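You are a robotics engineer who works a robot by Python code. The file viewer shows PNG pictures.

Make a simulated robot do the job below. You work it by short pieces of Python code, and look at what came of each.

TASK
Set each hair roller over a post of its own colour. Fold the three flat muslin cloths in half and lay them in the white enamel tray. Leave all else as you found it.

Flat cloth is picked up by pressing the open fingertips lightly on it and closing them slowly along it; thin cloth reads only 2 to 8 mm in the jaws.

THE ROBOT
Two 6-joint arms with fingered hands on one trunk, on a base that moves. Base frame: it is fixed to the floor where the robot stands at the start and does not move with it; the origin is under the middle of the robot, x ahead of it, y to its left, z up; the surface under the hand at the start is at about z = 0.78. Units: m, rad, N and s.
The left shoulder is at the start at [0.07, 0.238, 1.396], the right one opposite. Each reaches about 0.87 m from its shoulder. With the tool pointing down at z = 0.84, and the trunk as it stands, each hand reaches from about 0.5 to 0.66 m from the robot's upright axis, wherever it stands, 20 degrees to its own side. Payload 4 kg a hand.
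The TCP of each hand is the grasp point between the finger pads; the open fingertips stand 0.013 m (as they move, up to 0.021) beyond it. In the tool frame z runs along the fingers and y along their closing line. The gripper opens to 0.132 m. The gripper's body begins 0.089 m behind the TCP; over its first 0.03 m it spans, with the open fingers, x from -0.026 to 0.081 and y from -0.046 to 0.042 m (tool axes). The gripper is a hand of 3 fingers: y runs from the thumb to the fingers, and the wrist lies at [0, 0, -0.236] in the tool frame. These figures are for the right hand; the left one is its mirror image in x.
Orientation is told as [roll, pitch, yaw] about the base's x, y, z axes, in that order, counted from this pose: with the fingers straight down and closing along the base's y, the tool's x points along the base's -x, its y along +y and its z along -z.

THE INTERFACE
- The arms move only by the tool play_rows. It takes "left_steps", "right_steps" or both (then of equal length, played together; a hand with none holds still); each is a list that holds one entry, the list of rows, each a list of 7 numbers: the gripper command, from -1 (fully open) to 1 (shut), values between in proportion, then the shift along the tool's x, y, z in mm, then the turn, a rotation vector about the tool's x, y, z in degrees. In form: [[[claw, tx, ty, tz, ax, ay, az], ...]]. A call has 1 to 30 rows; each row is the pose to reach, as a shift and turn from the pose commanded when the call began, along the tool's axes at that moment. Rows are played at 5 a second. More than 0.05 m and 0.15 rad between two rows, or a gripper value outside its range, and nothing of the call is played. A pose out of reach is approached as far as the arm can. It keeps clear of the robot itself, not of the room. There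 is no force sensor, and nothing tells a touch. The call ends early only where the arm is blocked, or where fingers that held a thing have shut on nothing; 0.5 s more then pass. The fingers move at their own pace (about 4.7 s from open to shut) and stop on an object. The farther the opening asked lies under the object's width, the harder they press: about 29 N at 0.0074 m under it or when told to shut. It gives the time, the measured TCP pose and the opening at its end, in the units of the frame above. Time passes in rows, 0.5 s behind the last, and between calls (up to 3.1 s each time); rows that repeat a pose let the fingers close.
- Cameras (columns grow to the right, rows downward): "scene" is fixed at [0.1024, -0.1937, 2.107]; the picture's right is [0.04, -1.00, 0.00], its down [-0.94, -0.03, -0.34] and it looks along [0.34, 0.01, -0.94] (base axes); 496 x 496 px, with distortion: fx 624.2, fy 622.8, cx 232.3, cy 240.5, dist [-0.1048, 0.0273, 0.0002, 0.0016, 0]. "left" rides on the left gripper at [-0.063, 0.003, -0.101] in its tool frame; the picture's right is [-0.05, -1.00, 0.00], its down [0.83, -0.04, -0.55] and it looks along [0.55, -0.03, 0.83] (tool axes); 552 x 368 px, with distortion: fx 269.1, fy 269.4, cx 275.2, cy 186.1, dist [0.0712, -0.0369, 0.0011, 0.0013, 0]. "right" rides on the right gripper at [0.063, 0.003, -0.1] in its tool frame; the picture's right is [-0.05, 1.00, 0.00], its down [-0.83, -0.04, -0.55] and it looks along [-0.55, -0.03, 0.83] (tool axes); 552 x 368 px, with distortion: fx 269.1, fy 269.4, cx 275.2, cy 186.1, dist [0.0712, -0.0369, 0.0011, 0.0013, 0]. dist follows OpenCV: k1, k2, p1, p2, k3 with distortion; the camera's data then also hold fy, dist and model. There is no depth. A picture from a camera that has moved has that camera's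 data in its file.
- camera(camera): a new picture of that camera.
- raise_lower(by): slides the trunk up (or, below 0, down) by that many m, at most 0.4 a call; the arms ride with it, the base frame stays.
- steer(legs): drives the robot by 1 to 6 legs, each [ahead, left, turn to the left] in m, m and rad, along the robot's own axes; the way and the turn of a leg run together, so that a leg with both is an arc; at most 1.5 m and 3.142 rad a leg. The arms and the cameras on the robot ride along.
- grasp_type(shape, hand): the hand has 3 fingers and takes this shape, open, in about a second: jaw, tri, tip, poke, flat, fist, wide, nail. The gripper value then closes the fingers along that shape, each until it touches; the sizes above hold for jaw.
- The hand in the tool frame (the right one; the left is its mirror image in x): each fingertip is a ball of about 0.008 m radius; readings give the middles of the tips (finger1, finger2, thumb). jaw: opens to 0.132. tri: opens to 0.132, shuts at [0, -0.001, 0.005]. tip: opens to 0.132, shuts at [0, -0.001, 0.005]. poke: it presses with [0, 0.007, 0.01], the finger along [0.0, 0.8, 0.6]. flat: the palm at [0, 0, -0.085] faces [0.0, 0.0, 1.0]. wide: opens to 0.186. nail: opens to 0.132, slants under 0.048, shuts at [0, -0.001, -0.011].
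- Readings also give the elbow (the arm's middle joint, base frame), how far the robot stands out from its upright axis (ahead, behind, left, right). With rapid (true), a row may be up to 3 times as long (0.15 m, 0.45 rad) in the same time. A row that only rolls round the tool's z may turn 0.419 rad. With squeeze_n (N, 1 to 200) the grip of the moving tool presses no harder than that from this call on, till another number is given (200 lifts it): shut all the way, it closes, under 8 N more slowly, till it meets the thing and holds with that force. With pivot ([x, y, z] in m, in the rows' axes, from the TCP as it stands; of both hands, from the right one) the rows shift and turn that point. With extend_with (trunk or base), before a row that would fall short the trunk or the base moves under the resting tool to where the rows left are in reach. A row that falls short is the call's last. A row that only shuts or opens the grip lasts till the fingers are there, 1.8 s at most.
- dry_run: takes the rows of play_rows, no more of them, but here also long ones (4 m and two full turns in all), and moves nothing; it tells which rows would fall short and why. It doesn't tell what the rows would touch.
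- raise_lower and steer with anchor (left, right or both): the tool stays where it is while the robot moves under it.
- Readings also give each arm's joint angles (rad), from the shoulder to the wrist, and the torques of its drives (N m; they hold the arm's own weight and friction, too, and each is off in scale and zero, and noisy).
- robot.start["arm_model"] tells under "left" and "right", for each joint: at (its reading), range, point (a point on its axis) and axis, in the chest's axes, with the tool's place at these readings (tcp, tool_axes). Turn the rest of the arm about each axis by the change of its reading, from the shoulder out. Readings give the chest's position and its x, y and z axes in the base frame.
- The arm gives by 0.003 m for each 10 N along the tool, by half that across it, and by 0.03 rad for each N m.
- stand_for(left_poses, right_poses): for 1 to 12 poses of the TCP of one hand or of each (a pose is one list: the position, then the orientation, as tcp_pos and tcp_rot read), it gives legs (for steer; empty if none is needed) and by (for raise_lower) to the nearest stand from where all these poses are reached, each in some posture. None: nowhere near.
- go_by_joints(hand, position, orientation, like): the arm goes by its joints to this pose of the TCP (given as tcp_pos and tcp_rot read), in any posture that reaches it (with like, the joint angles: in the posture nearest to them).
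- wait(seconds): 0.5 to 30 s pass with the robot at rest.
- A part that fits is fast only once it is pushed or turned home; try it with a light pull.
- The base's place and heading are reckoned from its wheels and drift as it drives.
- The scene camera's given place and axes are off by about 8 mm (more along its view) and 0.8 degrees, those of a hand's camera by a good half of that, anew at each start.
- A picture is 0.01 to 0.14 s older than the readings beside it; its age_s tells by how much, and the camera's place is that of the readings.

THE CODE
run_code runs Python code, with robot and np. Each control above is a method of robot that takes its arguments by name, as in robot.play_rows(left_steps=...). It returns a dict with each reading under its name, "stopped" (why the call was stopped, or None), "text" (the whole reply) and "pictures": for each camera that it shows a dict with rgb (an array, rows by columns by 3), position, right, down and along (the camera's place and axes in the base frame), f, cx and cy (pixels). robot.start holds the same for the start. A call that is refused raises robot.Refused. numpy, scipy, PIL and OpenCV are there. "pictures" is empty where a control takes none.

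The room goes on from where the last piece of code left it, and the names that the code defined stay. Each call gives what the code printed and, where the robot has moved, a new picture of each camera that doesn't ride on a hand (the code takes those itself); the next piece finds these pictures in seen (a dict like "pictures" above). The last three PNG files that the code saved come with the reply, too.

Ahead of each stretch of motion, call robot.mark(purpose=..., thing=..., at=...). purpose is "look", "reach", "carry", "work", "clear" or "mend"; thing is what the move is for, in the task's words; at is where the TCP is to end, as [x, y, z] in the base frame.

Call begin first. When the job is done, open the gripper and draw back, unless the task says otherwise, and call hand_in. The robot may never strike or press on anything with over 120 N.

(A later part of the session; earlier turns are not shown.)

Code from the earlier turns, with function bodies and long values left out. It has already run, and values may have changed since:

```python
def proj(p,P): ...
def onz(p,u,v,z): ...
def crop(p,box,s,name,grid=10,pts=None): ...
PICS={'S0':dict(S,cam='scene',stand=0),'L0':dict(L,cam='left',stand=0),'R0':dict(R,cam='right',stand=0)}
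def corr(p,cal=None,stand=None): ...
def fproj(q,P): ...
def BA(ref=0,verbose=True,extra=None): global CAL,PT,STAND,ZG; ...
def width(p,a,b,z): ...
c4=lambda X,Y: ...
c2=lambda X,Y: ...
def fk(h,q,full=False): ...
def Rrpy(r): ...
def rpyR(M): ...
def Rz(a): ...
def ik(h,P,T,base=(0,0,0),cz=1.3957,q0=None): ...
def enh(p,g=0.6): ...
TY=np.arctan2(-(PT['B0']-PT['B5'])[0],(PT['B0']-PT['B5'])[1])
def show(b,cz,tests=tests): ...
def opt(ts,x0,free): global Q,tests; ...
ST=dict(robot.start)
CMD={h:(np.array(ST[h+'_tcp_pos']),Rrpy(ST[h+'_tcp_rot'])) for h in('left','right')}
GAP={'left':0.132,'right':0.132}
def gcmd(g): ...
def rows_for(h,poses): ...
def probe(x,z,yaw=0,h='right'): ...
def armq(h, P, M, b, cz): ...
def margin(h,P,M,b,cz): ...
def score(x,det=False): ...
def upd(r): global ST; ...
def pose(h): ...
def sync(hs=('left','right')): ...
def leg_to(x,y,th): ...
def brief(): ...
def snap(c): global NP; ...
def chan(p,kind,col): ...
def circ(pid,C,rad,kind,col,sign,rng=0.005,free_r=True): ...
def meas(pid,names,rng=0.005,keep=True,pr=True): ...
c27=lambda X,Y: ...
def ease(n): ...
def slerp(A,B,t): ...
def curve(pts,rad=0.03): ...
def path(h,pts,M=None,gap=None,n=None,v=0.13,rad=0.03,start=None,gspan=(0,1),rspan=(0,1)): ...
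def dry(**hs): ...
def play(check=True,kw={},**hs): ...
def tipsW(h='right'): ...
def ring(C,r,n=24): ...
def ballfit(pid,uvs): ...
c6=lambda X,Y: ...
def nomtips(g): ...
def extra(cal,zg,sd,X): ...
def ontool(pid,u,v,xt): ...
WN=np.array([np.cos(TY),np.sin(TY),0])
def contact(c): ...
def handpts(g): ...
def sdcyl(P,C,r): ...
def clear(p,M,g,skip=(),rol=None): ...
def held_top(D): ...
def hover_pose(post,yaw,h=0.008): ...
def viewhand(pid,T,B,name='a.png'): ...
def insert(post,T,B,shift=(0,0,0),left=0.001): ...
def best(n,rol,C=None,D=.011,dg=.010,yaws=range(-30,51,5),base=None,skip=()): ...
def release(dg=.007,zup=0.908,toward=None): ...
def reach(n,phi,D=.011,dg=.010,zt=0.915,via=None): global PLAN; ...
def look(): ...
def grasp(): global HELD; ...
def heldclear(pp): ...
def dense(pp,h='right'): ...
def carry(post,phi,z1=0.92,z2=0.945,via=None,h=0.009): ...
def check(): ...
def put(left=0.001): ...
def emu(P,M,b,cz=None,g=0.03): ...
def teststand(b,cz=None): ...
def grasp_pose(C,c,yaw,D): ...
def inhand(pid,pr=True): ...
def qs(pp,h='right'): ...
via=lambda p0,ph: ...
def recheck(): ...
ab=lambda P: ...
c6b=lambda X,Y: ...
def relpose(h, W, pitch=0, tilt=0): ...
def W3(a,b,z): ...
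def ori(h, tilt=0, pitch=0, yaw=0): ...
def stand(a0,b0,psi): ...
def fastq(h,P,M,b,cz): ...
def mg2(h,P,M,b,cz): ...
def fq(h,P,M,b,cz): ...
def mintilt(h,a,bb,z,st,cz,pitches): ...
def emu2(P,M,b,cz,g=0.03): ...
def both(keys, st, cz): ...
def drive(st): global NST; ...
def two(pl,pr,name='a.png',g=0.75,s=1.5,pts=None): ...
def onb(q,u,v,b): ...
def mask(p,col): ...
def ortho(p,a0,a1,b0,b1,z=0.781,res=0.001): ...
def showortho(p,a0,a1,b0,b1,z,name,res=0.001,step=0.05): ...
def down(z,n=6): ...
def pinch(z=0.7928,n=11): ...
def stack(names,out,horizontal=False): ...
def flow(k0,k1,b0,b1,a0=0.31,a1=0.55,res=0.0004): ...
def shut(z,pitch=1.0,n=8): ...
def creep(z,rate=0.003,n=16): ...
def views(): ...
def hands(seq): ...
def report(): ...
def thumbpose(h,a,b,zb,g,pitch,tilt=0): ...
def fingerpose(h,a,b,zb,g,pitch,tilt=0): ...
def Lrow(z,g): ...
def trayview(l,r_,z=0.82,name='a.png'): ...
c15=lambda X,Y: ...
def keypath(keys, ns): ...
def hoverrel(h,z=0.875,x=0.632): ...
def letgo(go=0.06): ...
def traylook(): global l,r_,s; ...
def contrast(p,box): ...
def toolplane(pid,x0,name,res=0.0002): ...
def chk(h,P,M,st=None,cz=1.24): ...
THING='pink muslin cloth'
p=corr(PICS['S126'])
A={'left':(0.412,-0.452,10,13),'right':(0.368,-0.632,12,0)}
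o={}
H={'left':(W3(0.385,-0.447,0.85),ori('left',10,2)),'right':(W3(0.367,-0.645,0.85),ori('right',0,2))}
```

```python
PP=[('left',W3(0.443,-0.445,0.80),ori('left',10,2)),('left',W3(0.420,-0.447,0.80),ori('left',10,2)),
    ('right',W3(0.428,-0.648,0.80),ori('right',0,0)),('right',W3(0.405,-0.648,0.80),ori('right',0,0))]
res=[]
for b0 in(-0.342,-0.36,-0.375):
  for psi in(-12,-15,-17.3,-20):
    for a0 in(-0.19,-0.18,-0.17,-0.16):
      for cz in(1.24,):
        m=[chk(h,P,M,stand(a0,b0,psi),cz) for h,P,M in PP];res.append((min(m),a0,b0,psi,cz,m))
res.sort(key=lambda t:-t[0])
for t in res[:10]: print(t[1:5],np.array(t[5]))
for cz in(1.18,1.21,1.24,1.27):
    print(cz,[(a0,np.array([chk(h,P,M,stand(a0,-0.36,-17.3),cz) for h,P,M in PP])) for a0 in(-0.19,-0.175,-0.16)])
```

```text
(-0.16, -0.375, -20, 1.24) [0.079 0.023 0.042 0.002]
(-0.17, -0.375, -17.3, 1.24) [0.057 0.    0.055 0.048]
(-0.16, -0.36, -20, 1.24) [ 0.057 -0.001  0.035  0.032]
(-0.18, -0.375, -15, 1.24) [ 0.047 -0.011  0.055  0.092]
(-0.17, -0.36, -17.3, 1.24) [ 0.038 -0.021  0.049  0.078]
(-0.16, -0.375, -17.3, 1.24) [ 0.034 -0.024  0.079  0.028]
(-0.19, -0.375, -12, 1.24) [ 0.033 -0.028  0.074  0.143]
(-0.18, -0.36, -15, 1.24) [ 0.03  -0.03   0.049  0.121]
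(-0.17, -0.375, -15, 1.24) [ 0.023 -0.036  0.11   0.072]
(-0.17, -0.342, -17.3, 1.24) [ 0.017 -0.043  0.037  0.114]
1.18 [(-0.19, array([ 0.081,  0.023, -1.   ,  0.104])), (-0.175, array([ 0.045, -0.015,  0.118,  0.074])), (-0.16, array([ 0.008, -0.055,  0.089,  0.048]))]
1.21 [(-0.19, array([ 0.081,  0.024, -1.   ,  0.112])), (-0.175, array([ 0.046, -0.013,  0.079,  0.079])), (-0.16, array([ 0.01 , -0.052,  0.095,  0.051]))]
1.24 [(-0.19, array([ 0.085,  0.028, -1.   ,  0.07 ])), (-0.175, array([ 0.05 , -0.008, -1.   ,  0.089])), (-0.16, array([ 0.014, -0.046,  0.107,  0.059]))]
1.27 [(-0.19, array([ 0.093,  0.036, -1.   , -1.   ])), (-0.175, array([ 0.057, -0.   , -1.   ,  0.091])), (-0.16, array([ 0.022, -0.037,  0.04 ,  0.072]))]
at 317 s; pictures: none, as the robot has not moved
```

```python
robot.mark(purpose='mend',thing=THING,at=W3(0.425,-0.655,0.85).tolist())
drive(stand(-0.174,-0.352,-17.3))
cp=ST['chest position'];th=ST['robot x, y, heading'][2];NOW=(cp[0]-.0073*np.cos(th),cp[1]-.0073*np.sin(th),th)
for h in CMD: print(h,ab(CMD[h][0]).round(4))
traylook()
```

```text
t 318.6 base a,b [-0.1733 -0.3531] psi -17.51 stopped None
left [ 0.4424 -0.4573  0.8504]
right [ 0.4246 -0.6549  0.8512]
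at 319 s; pictures: scene, a.png, b.png
```

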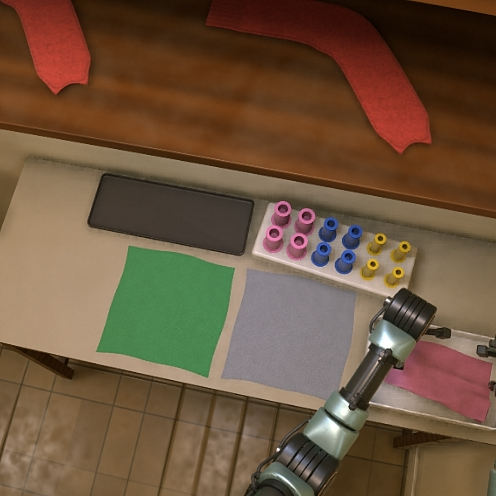

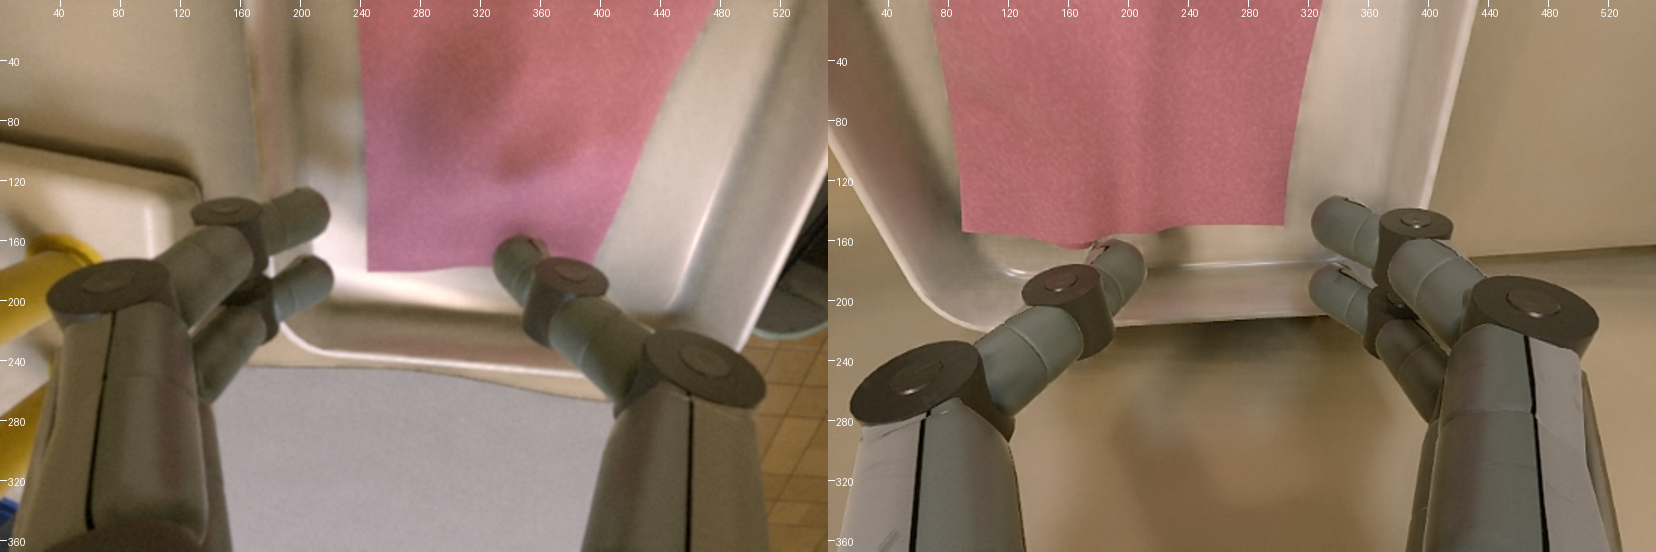

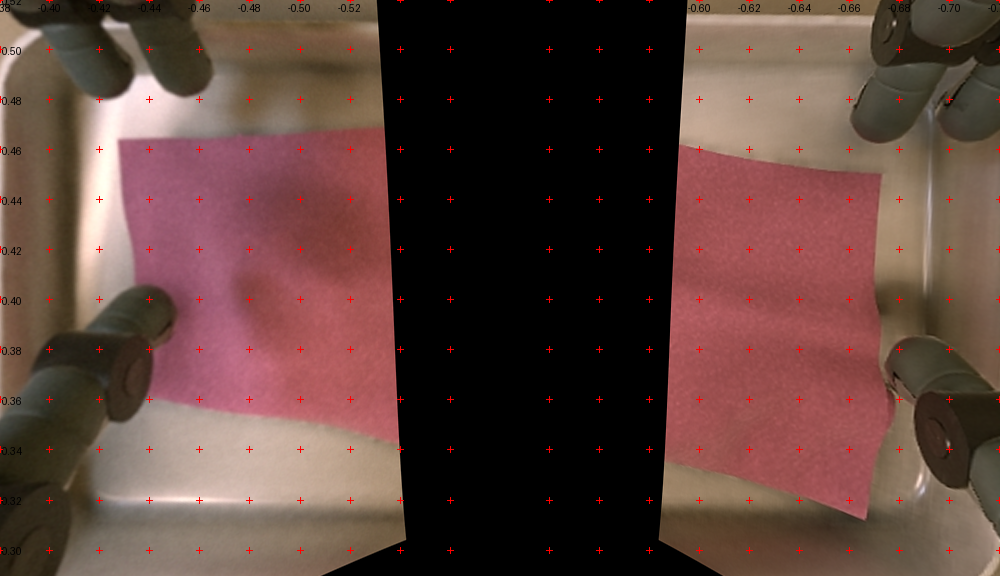

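```python
G={'left':dict(a=0.4075,b=-0.448,zb=0.7858,pt=(1.1,1.0),tl=(10,11)),'right':dict(a=0.3945,b=-0.652,zb=0.7850,pt=(-0.5,-0.3),tl=(0,0))}
def gp(h,g,dz=0,da=0):
    d=G[h];t=np.clip((0.041-g)/0.041,0,1)
    return thumbpose(h,d['a']+da,d['b'],d['zb']+dz,g,d['pt'][0]+(d['pt'][1]-d['pt'][0])*t,d['tl'][0]+(d['tl'][1]-d['tl'][0])*t)
o={}
for h in G:
    P=gp(h,0.041)
    o[h]=path(h,[P[0]+[0,0,0.025],P[0]],P[1],0.041,n=8,rspan=(0,0.7),gspan=(0,0.4),rad=0.015)+[P]
    o[h]+=[gp(h,0.041-0.0033*k,0,0.0005*k*(h=='left')) for k in range(1,8)]
    print(h,chk(h,*P[:2]),chk(h,*o[h][-1][:2]),chk(h,*gp(h,0,0,0.006*(h=='left'))[:2]))
robot.mark(purpose='mend',thing=THING,at=o['right'][-1][0].tolist())
play(**o)
for h in G: print(h,[ab(t).round(4) for t in tipsW(h)])
traylook()
```

```text
left 0.038 0.022 0.009
right -1 0.079 0.117
left t 322.2 pos [ 0.3513 -0.5116  0.8004] err mm [ 1.4 -0.2  1.3] deg [ 0.22 -0.18  0.23] gap 0.0169 cz 1.2405
right t 322.2 pos [ 0.3006 -0.7112  0.7973] err mm [ 0.3 -0.5 -0.6] deg [-0.09  0.15 -0.17] gap 0.0142 cz 1.2405
left [array([ 0.4435, -0.4597,  0.799 ]), array([ 0.4446, -0.4366,  0.7948]), array([ 0.4158, -0.4471,  0.7986])]
right [array([ 0.4203, -0.6405,  0.7966]), array([ 0.4208, -0.6643,  0.7955]), array([ 0.4069, -0.6517,  0.799 ])]
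at 322 s; pictures: scene, a.png, b.png
```

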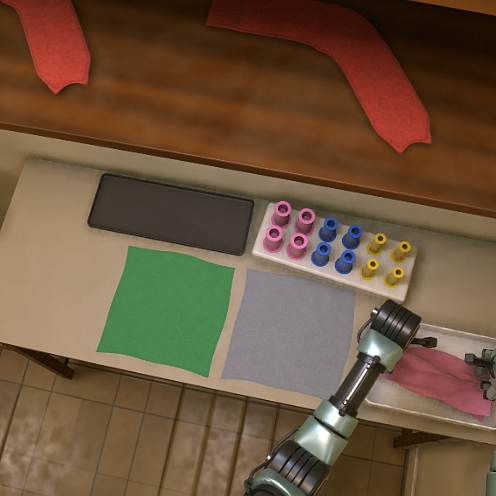

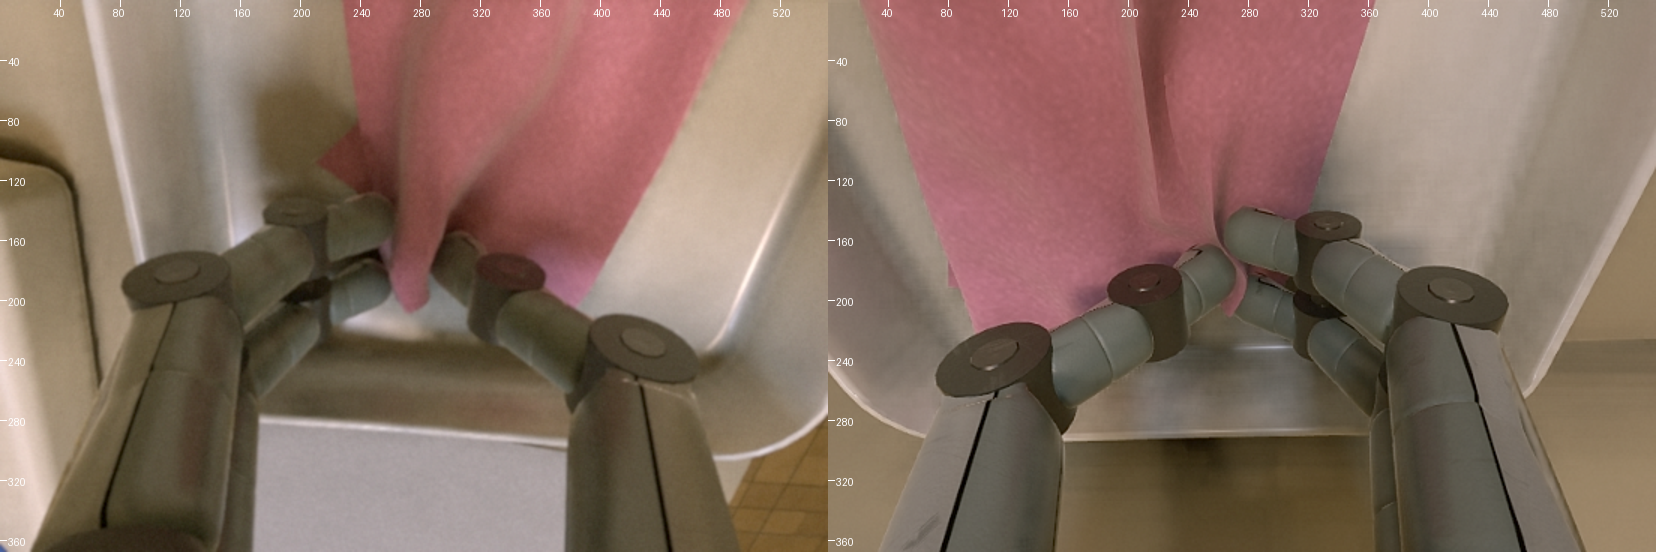

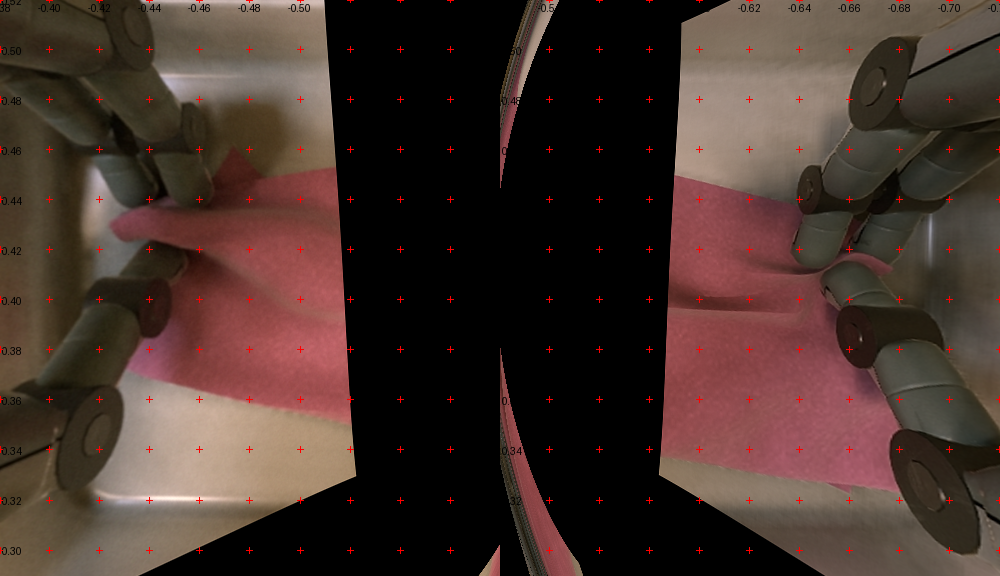

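```python
SS=stand(-0.20,0.31,0)
for z in(1.06,1.03,1.0):
  for a in(0.46,0.50,0.54,0.565):
    print(z,a,[(pt,chk('right',W3(a,0.31-0.102,z),ori('right',4,pt),SS)) for pt in(15,20,25,30,35,40,45,50)])
for a,z in((0.49,0.96),(0.43,0.90),(0.38,0.85),(0.335,0.805)):
  for tl in(4,15):
    print(z,a,tl,[(pt,chk('right',W3(a,0.31-0.102,z),ori('right',tl,pt),SS)) for pt in(-20,-15,-10,-5,0,5,10,15,20,25,30)])
```

```text
1.06 0.46 [(15, np.float64(-0.035)), (20, np.float64(0.009)), (25, np.float64(-0.007)), (30, np.float64(-0.056)), (35, np.float64(-0.107)), (40, np.float64(-0.161)), (45, np.float64(-0.215)), (50, np.float64(-0.269))]
1.06 0.5 [(15, np.float64(0.095)), (20, np.float64(0.12)), (25, np.float64(0.077)), (30, np.float64(0.033)), (35, np.float64(-0.012)), (40, np.float64(-0.057)), (45, np.float64(-0.103)), (50, np.float64(-0.147))]
1.06 0.54 [(15, np.float64(0.131)), (20, np.float64(0.2)), (25, np.float64(0.156)), (30, np.float64(0.114)), (35, np.float64(0.072)), (40, np.float64(0.031)), (45, np.float64(-0.009)), (50, np.float64(-0.048))]
1.06 0.565 [(15, -1), (20, np.float64(0.109)), (25, np.float64(0.183)), (30, np.float64(0.164)), (35, np.float64(0.122)), (40, np.float64(0.083)), (45, np.float64(0.044)), (50, np.float64(0.007))]
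1.03 0.46 [(15, np.float64(0.016)), (20, np.float64(0.019)), (25, np.float64(-0.028)), (30, np.float64(-0.076)), (35, np.float64(-0.127)), (40, np.float64(-0.178)), (45, np.float64(-0.23)), (50, np.float64(-0.28))]
1.03 0.5 [(15, np.float64(0.141)), (20, np.float64(0.101)), (25, np.float64(0.058)), (30, np.float64(0.014)), (35, np.float64(-0.03)), (40, np.float64(-0.074)), (45, np.float64(-0.118)), (50, np.float64(-0.16))]
1.03 0.54 [(15, np.float64(0.137)), (20, np.float64(0.183)), (25, np.float64(0.139)), (30, np.float64(0.097)), (35, np.float64(0.056)), (40, np.float64(0.016)), (45, np.float64(-0.023)), (50, np.float64(-0.06))]
1.03 0.565 [(15, -1), (20, np.float64(0.115)), (25, np.float64(0.185)), (30, np.float64(0.148)), (35, np.float64(0.107)), (40, np.float64(0.068)), (45, np.float64(0.03)), (50, np.float64(-0.005))]
1.0 0.46 [(15, np.float64(0.046)), (20, np.float64(0.001)), (25, np.float64(-0.045)), (30, np.float64(-0.092)), (35, np.float64(-0.141)), (40, np.float64(-0.19)), (45, np.float64(-0.238)), (50, np.float64(-0.284))]
1.0 0.5 [(15, np.float64(0.128)), (20, np.float64(0.085)), (25, np.float64(0.042)), (30, np.float64(-0.001)), (35, np.float64(-0.044)), (40, np.float64(-0.086)), (45, np.float64(-0.127)), (50, np.float64(-0.167))]
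1.0 0.54 [(15, np.float64(0.138)), (20, np.float64(0.168)), (25, np.float64(0.124)), (30, np.float64(0.083)), (35, np.float64(0.042)), (40, np.float64(0.004)), (45, np.float64(-0.034)), (50, np.float64(-0.069))]
1.0 0.565 [(15, -1), (20, np.float64(0.114)), (25, np.float64(0.178)), (30, np.float64(0.134)), (35, np.float64(0.094)), (40, np.float64(0.056)), (45, np.float64(0.02)), (50, np.float64(-0.013))]
0.96 0.49 4 [(-20, -1), (-15, -1), (-10, -1), (-5, -1), (0, np.float64(0.078)), (5, np.float64(0.166)), (10, np.float64(0.134)), (15, np.float64(0.09)), (20, np.float64(0.048)), (25, np.float64(0.005)), (30, np.float64(-0.037))]
0.96 0.49 15 [(-20, -1), (-15, -1), (-10, -1), (-5, -1), (0, np.float64(0.112)), (5, np.float64(0.186)), (10, np.float64(0.21)), (15, np.float64(0.175)), (20, np.float64(0.142)), (25, np.float64(0.109)), (30, np.float64(0.076))]
0.9 0.43 4 [(-20, -1), (-15, -1), (-10, np.float64(0.105)), (-5, np.float64(0.087)), (0, np.float64(0.08)), (5, np.float64(0.037)), (10, np.float64(-0.006)), (15, np.float64(-0.05)), (20, np.float64(-0.095)), (25, np.float64(-0.141)), (30, np.float64(-0.186))]
0.9 0.43 15 [(-20, -1), (-15, np.float64(0.065)), (-10, np.float64(0.103)), (-5, np.float64(0.096)), (0, np.float64(0.109)), (5, np.float64(0.125)), (10, np.float64(0.092)), (15, np.float64(0.058)), (20, np.float64(0.024)), (25, np.float64(-0.01)), (30, np.float64(-0.044))]
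0.85 0.38 4 [(-20, np.float64(0.058)), (-15, np.float64(0.029)), (-10, np.float64(0.033)), (-5, np.float64(0.016)), (0, np.float64(-0.028)), (5, np.float64(-0.072)), (10, np.float64(-0.117)), (15, np.float64(-0.164)), (20, np.float64(-0.209)), (25, np.float64(-0.236)), (30, np.float64(-0.262))]
0.85 0.38 15 [(-20, np.float64(0.051)), (-15, np.float64(0.037)), (-10, np.float64(0.045)), (-5, np.float64(0.068)), (0, np.float64(0.068)), (5, np.float64(0.034)), (10, np.float64(-0.0)), (15, np.float64(-0.035)), (20, np.float64(-0.068)), (25, np.float64(-0.084)), (30, np.float64(-0.1))]
0.805 0.335 4 [(-20, np.float64(0.005)), (-15, np.float64(0.014)), (-10, np.float64(-0.029)), (-5, np.float64(-0.072)), (0, np.float64(-0.117)), (5, np.float64(-0.163)), (10, np.float64(-0.194)), (15, np.float64(-0.222)), (20, np.float64(-0.25)), (25, np.float64(-0.277)), (30, np.float64(-0.301))]
0.805 0.335 15 [(-20, np.float64(0.015)), (-15, np.float64(0.028)), (-10, np.float64(0.055)), (-5, np.float64(0.027)), (0, np.float64(-0.007)), (5, np.float64(-0.042)), (10, np.float64(-0.059)), (15, np.float64(-0.076)), (20, np.float64(-0.093)), (25, np.float64(-0.109)), (30, np.float64(-0.123))]
at 322 s; pictures: none, as the robot has not moved
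```

```python
def relp(h,x,z,tilt,pitch,y=0.102):
    bx,by,th=ST['robot x, y, heading'];s=-1 if h=='right' else 1
    return Rz(th)@np.array([x,s*y,0])+[bx,by,z],Rz(th-TY)@ori(h,tilt,pitch)
o={}
for h in G:
    p,M=CMD[h];g=GAP[h]
    o[h]=[(p,M,g)]+[(p+[0,0,0.0006*k]-WN*0.0008*k*(h=='left'),M,max(0,g-0.0036*k)) for k in range(1,6)]
    o[h]+=[(o[h][-1][0]+[0,0,0.0005],M,0)]
    P,Mc=relp(h,0.68,1.07,8,18)
    o[h]+=path(h,[o[h][-1][0]+[0,0,0.08],P],Mc,0,n=22,start=o[h][-1],rad=0.06,rspan=(0.15,1))
    print(h,ab(P).round(3),[chk(h,*o[h][i][:2]) for i in(6,10,14,18,22,28)])
robot.mark(purpose='mend',thing=THING,at=o['right'][-1][0].tolist())
play(**o)
l=snap('left');r_=snap('right');two(l,r_)
s=snap('scene');crop(PICS[s],(296,280,496,460),5,'b.png',20)
```

```text
left [ 0.506 -0.46   1.07 ] [np.float64(0.011), np.float64(0.008), np.float64(-0.002), np.float64(0.032), np.float64(0.041), np.float64(0.043)]
right [ 0.444 -0.655  1.07 ] [np.float64(0.086), np.float64(0.12), np.float64(0.105), np.float64(0.107), np.float64(0.065), np.float64(0.041)]
left t 329.3 pos [ 0.424  -0.5368  1.0695] err mm [ 0.3  0.1 -0.5] deg [-0.04 -0.04  0.25] gap 0.0038 cz 1.2405
right t 329.3 pos [ 0.331  -0.7194  1.0696] err mm [-0.3 -0.6 -0.4] deg [-0.11 -0.01  0.24] gap 0.0056 cz 1.2405
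at 330 s; pictures: scene, a.png, b.png
```

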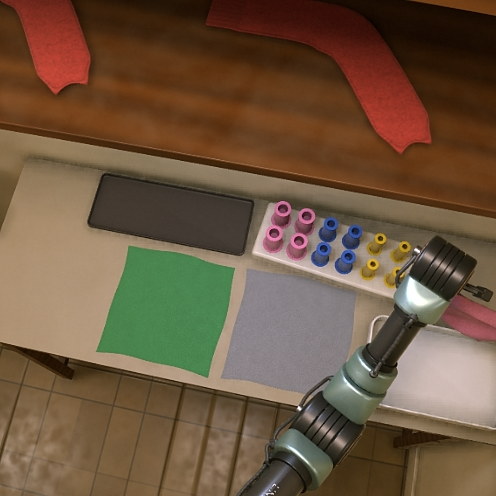

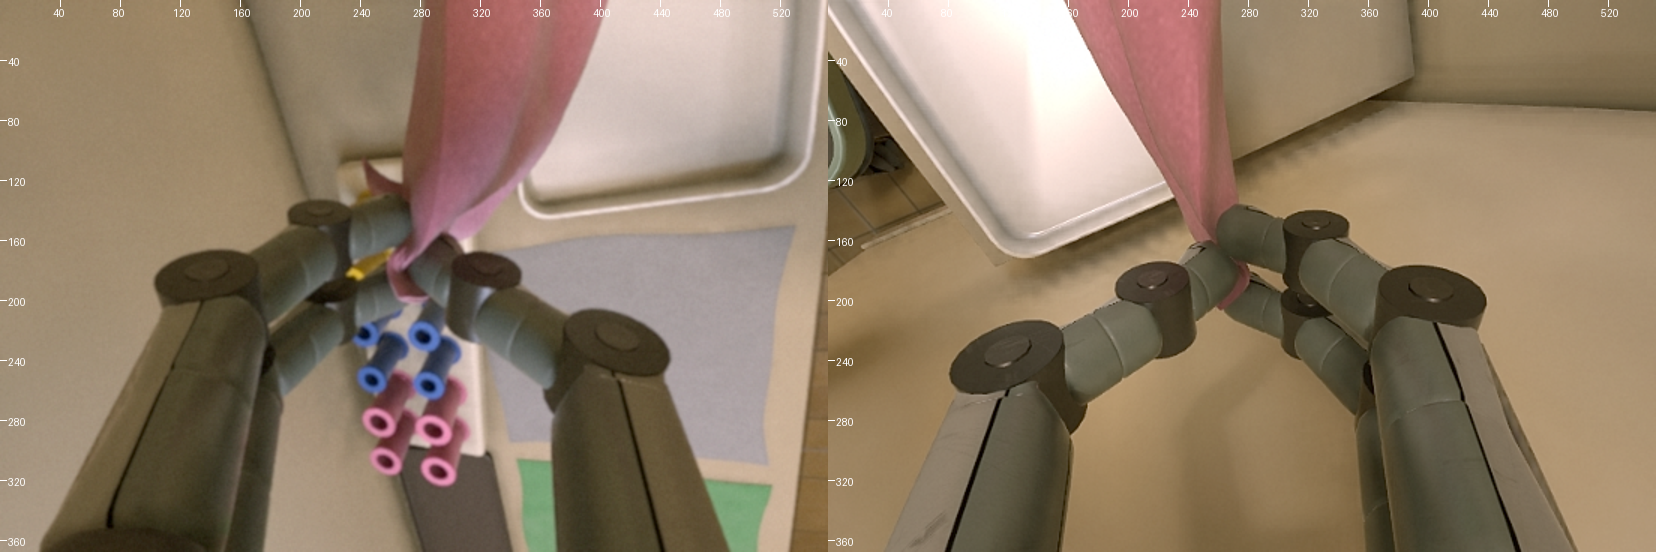

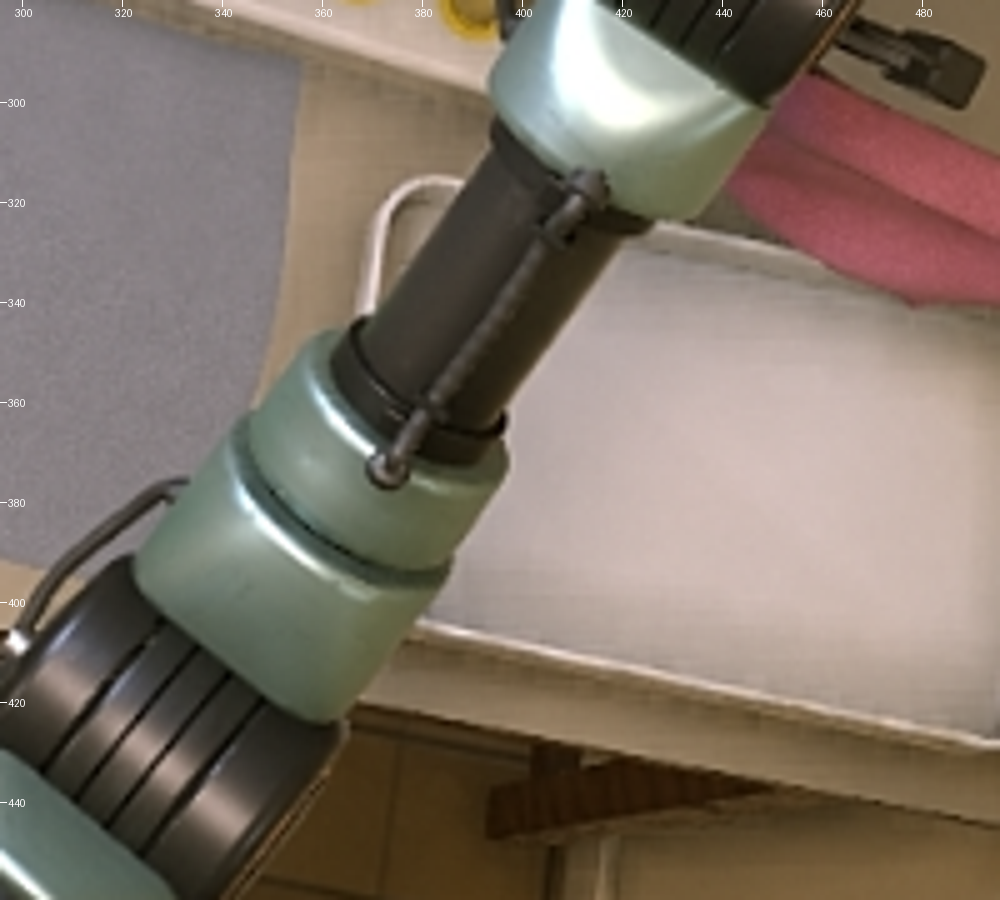

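```python
pl,Ml=pose('left');pr,Mr=pose('right');u=(pl-pr)/np.linalg.norm(pl-pr)
pts=[pr-u*0.02+(pl-pr+u*0.04)*t+[0,0,-d] for d in(0.0,0.05,0.1,0.15,0.225) for t in np.linspace(0,1,6)]
crop(enh(PICS[l],0.75),(180,0,460,240),4,'a.png',20,pts=proj(corr(PICS[l]),pts))
crop(enh(PICS[r_],0.9),(120,0,400,240),4,'b.png',20,pts=proj(corr(PICS[r_]),pts))
crop(PICS[s],(376,250,496,370),8,'c.png',10,pts=proj(corr(PICS[s]),pts))
print(np.array(proj(corr(PICS[l]),pts)).round().reshape(5,6,2)[:,-1])
print(np.array(proj(corr(PICS[s]),pts)).round().reshape(5,6,2)[:,2])
```

```text
[[272. 214.]
 [297. 177.]
 [311. 154.]
 [321. 139.]
 [332. 123.]]
[[506. 322.]
 [495. 328.]
 [485. 334.]
 [476. 339.]
 [463. 347.]]
at 330 s; pictures: a.png, b.png, c.png
```

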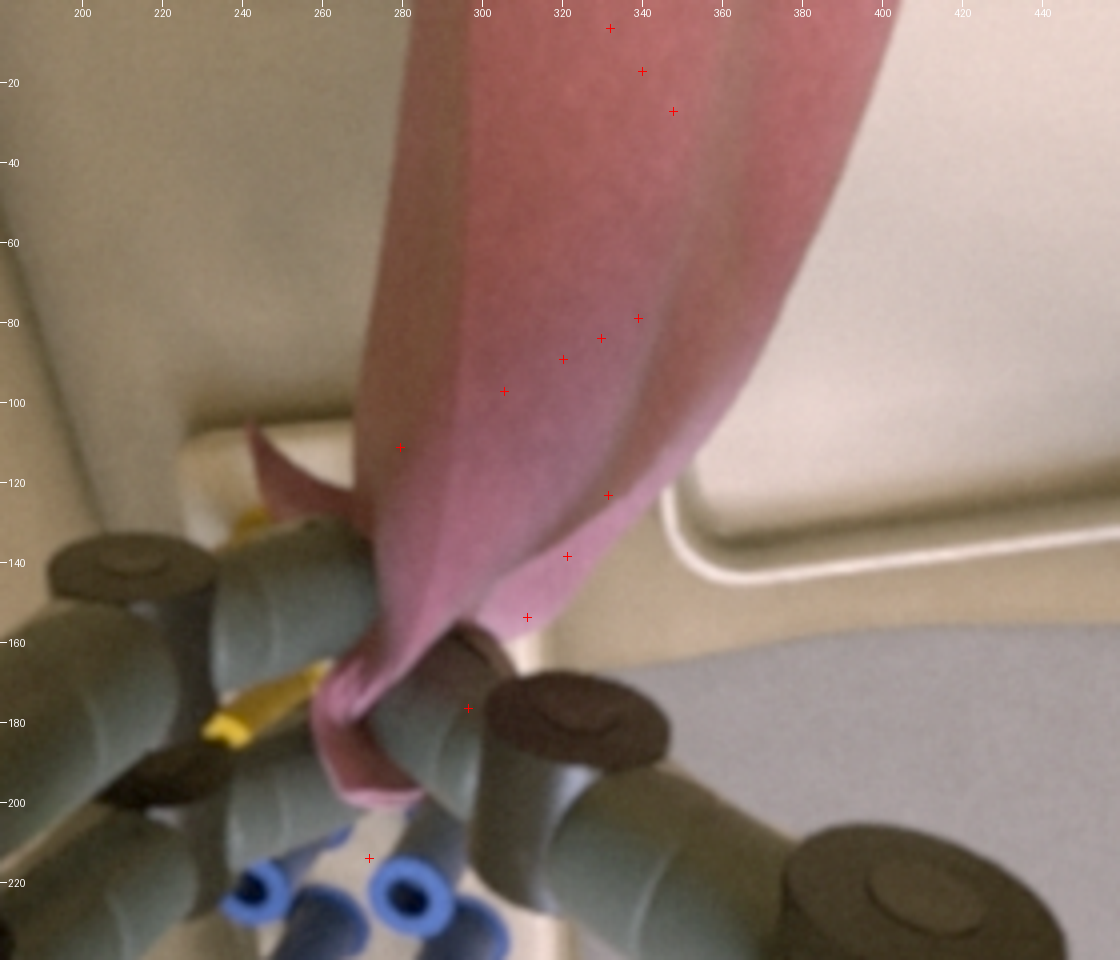

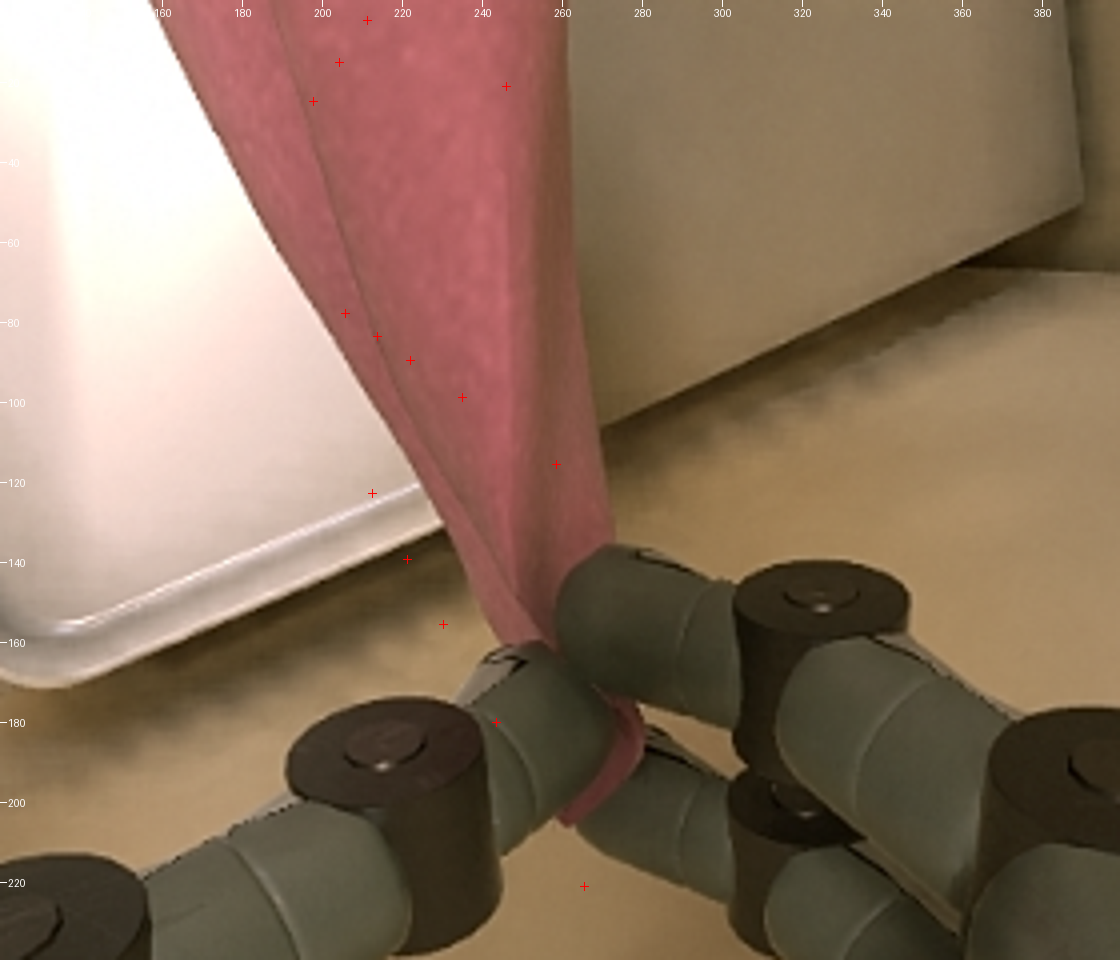

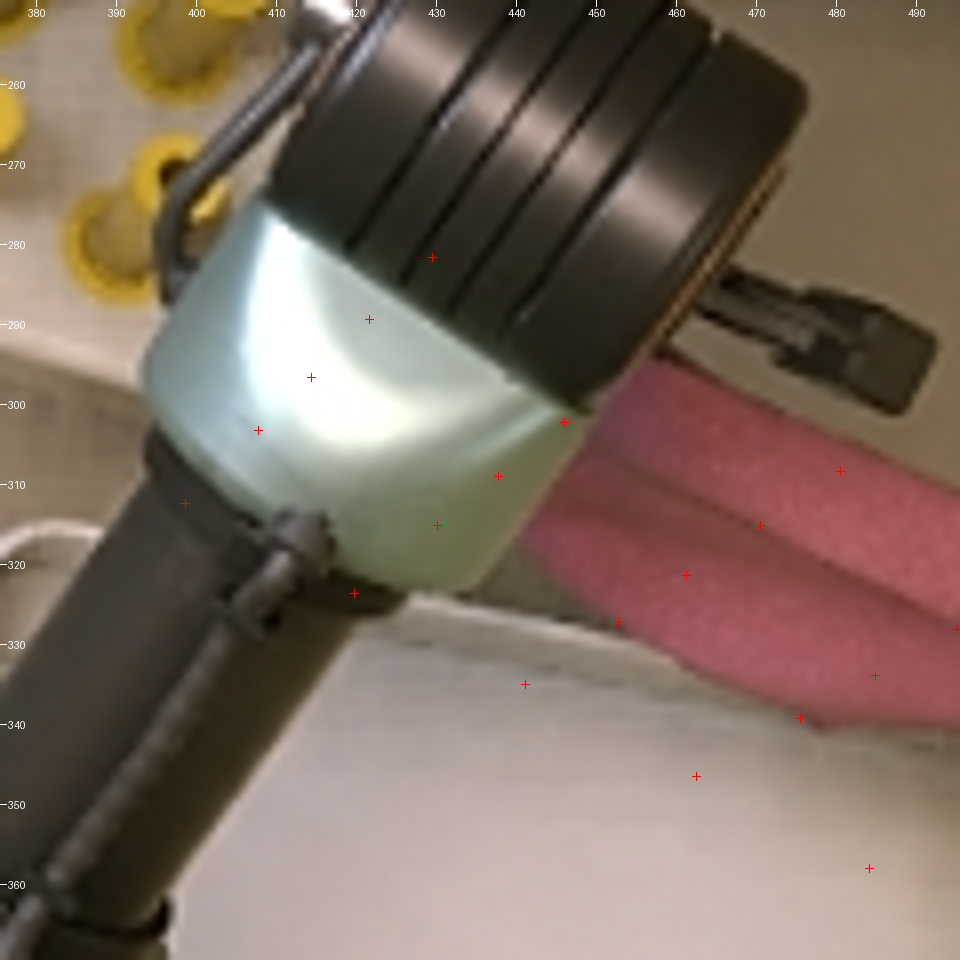

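```python
showortho(corr(PICS[s]),0.22,0.76,0.05,0.60,0.78,'a.png',0.0008,0.05)
SS=stand(-0.20,0.335,0)
for a,z in((0.44,1.0),(0.41,0.96),(0.39,0.92),(0.39,0.87),(0.42,0.83),(0.46,0.805),(0.47,0.805)):
  for tl in(4,12,20):
    print(a,z,tl,[(pt,float(chk('right',W3(a,0.335-0.102,z),ori('right',tl,pt),SS))) for pt in(-5,0,5,10,15)])
```

```text
0.44 1.0 4 [(-5, -0.079), (0, -0.076), (5, -0.056), (10, -0.022), (15, 0.004)]
0.44 1.0 12 [(-5, -0.076), (0, -0.07), (5, -0.05), (10, -0.019), (15, 0.022)]
0.44 1.0 20 [(-5, -0.055), (0, -0.046), (5, -0.025), (10, 0.006), (15, 0.045)]
0.41 0.96 4 [(-5, -0.117), (0, -0.093), (5, -0.057), (10, -0.034), (15, -0.082)]
0.41 0.96 12 [(-5, -0.109), (0, -0.087), (5, -0.055), (10, -0.013), (15, 0.007)]
0.41 0.96 20 [(-5, -0.083), (0, -0.06), (5, -0.029), (10, 0.011), (15, 0.059)]
0.39 0.92 4 [(-5, -0.089), (0, -0.056), (5, -0.045), (10, -0.092), (15, -0.142)]
0.39 0.92 12 [(-5, -0.083), (0, -0.053), (5, -0.012), (10, -0.005), (15, -0.046)]
0.39 0.92 20 [(-5, -0.056), (0, -0.027), (5, 0.012), (10, 0.058), (15, 0.052)]
0.39 0.87 4 [(-5, 0.031), (0, -0.007), (5, -0.051), (10, -0.096), (15, -0.143)]
0.39 0.87 12 [(-5, 0.036), (0, 0.061), (5, 0.024), (10, -0.013), (15, -0.052)]
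0.39 0.87 20 [(-5, 0.06), (0, 0.091), (5, 0.101), (10, 0.071), (15, 0.042)]
0.42 0.83 4 [(-5, 0.104), (0, 0.058), (5, 0.015), (10, -0.027), (15, -0.069)]
0.42 0.83 12 [(-5, 0.154), (0, 0.115), (5, 0.078), (10, 0.042), (15, 0.007)]
0.42 0.83 20 [(-5, 0.199), (0, 0.173), (5, 0.143), (10, 0.113), (15, 0.085)]
0.46 0.805 4 [(-5, -1.0), (0, 0.068), (5, 0.108), (10, 0.062), (15, 0.02)]
0.46 0.805 12 [(-5, -1.0), (0, 0.092), (5, 0.158), (10, 0.118), (15, 0.082)]
0.46 0.805 20 [(-5, -1.0), (0, 0.095), (5, 0.169), (10, 0.177), (15, 0.147)]
0.47 0.805 4 [(-5, -1.0), (0, -1.0), (5, 0.119), (10, 0.084), (15, 0.041)]
0.47 0.805 12 [(-5, -1.0), (0, -1.0), (5, 0.135), (10, 0.137), (15, 0.1)]
0.47 0.805 20 [(-5, -1.0), (0, 0.03), (5, 0.134), (10, 0.194), (15, 0.163)]
at 330 s; pictures: a.png
```

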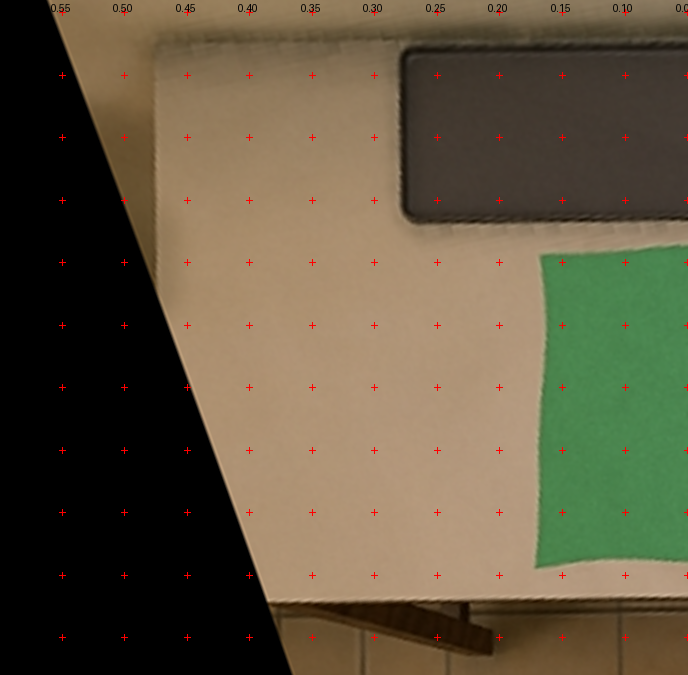

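```python
SS=stand(-0.20,0.33,0)
robot.mark(purpose='mend',thing=THING,at=W3(0.48,0.228,1.07).tolist())
drive(SS)
def now():
    global NOW
    cp=ST['chest position'];th=ST['robot x, y, heading'][2];NOW=(cp[0]-.0073*np.cos(th),cp[1]-.0073*np.sin(th),th)
now()
for h in CMD: print(h,ab(CMD[h][0]).round(4),ST[h+'_finger_gap'])
l=snap('left');r_=snap('right');two(l,r_)
s=snap('scene');crop(PICS[s],(0,160,200,400),4,'b.png',20)
```

```text
t 333.5 base a,b [-0.1993  0.3308] psi 0.08 stopped None
left [0.4814 0.4295 1.0696] 0.0038
right [0.4814 0.2244 1.0684] 0.0054
at 336 s; pictures: scene, a.png, b.png
```

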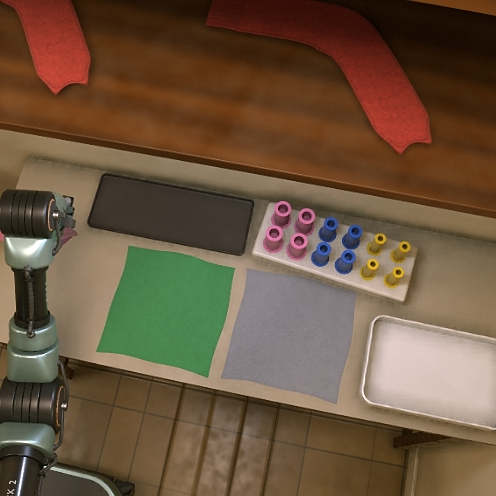

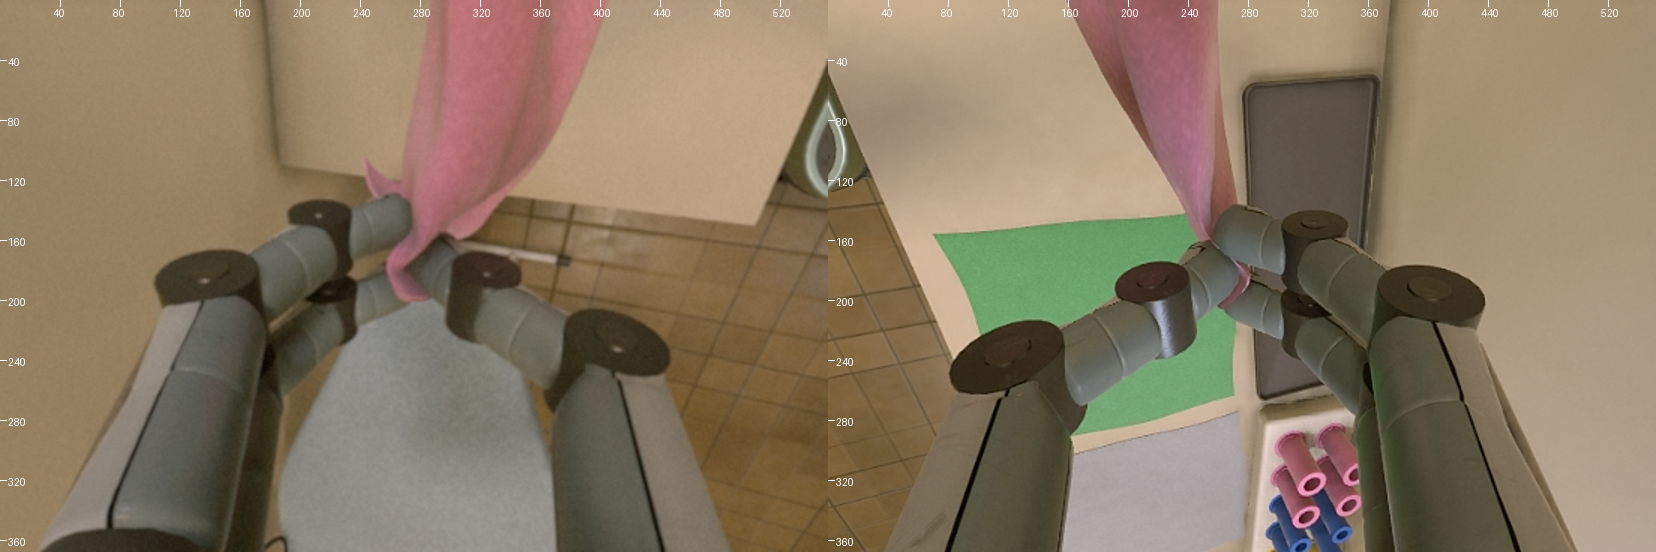

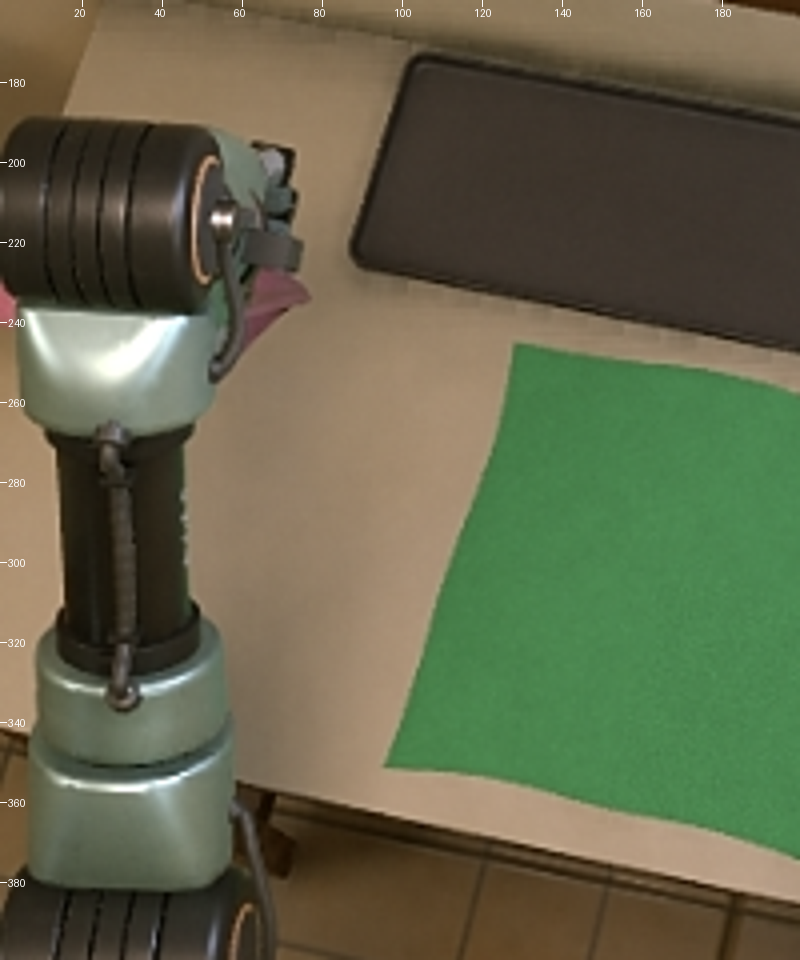

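```python
def keyp(keys,ns,bL,bR):
    # keys: (a,z,tilt,pitch,gap) for both hands, smoothed
    o={}
    for h,b in(('right',bR),('left',bL)):
        K=[(*CMD[h],GAP[h])]+[(W3(k[0],b,k[1]),ori(h,k[2],k[3]),k[4]) for k in keys]
        T=np.r_[0,np.cumsum(ns)];N=int(T[-1]);o[h]=[]
        u=np.arange(1,N+1)/N;u=0.6*u+0.4*ease(N)
        for t in u*N:
            j=min(np.searchsorted(T,t-1e-9,side='left')-1,len(ns)-1);f=(t-T[j])/ns[j];A,B=K[j],K[j+1]
            o[h].append((A[0]+(B[0]-A[0])*f,slerp(A[1],B[1],f),A[2]+(B[2]-A[2])*f))
    return o
o=keyp([(0.435,0.99,18,15,0),(0.405,0.92,18,8,0),(0.405,0.865,12,2,0),(0.43,0.82,6,0,0),(0.455,0.799,3,0,0)],[5,4,4,4,3],0.428,0.224)
print([float(chk('right',*p[:2])) for p in o['right'][::2]])
robot.mark(purpose='mend',thing=THING,at=o['right'][-1][0].tolist())
play(**o)
def look2(a0,a1,bl,br,z=0.783,w=0.2):
    global l,r_,s
    l=snap('left');r_=snap('right');s=snap('scene');two(l,r_)
    showortho(corr(PICS[l]),a0,a1,bl-w+0.06,bl+0.06,z,'_0.png',0.0004,0.02);showortho(corr(PICS[r_]),a0,a1,br-0.06,br+w-0.06,z,'_1.png',0.0004,0.02);stack(['_0.png','_1.png'],'b.png',True)
look2(0.30,0.55,0.428,0.224)
```

```text
[0.036, 0.032, 0.04, 0.051, 0.064, 0.093, 0.085, 0.095, 0.115, 0.111]
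right t 342.4 pos [0.4852 0.1479 0.7991] err mm [-0.3  1.3  0.1] deg [-0.04 -0.11  0.12] gap 0.004 cz 1.2405
left t 342.4 pos [0.5195 0.3488 0.799 ] err mm [0.6 1.  0. ] deg [-0.22 -0.08 -0.1 ] gap 0.0016 cz 1.2405
at 342 s; pictures: scene, a.png, b.png
```

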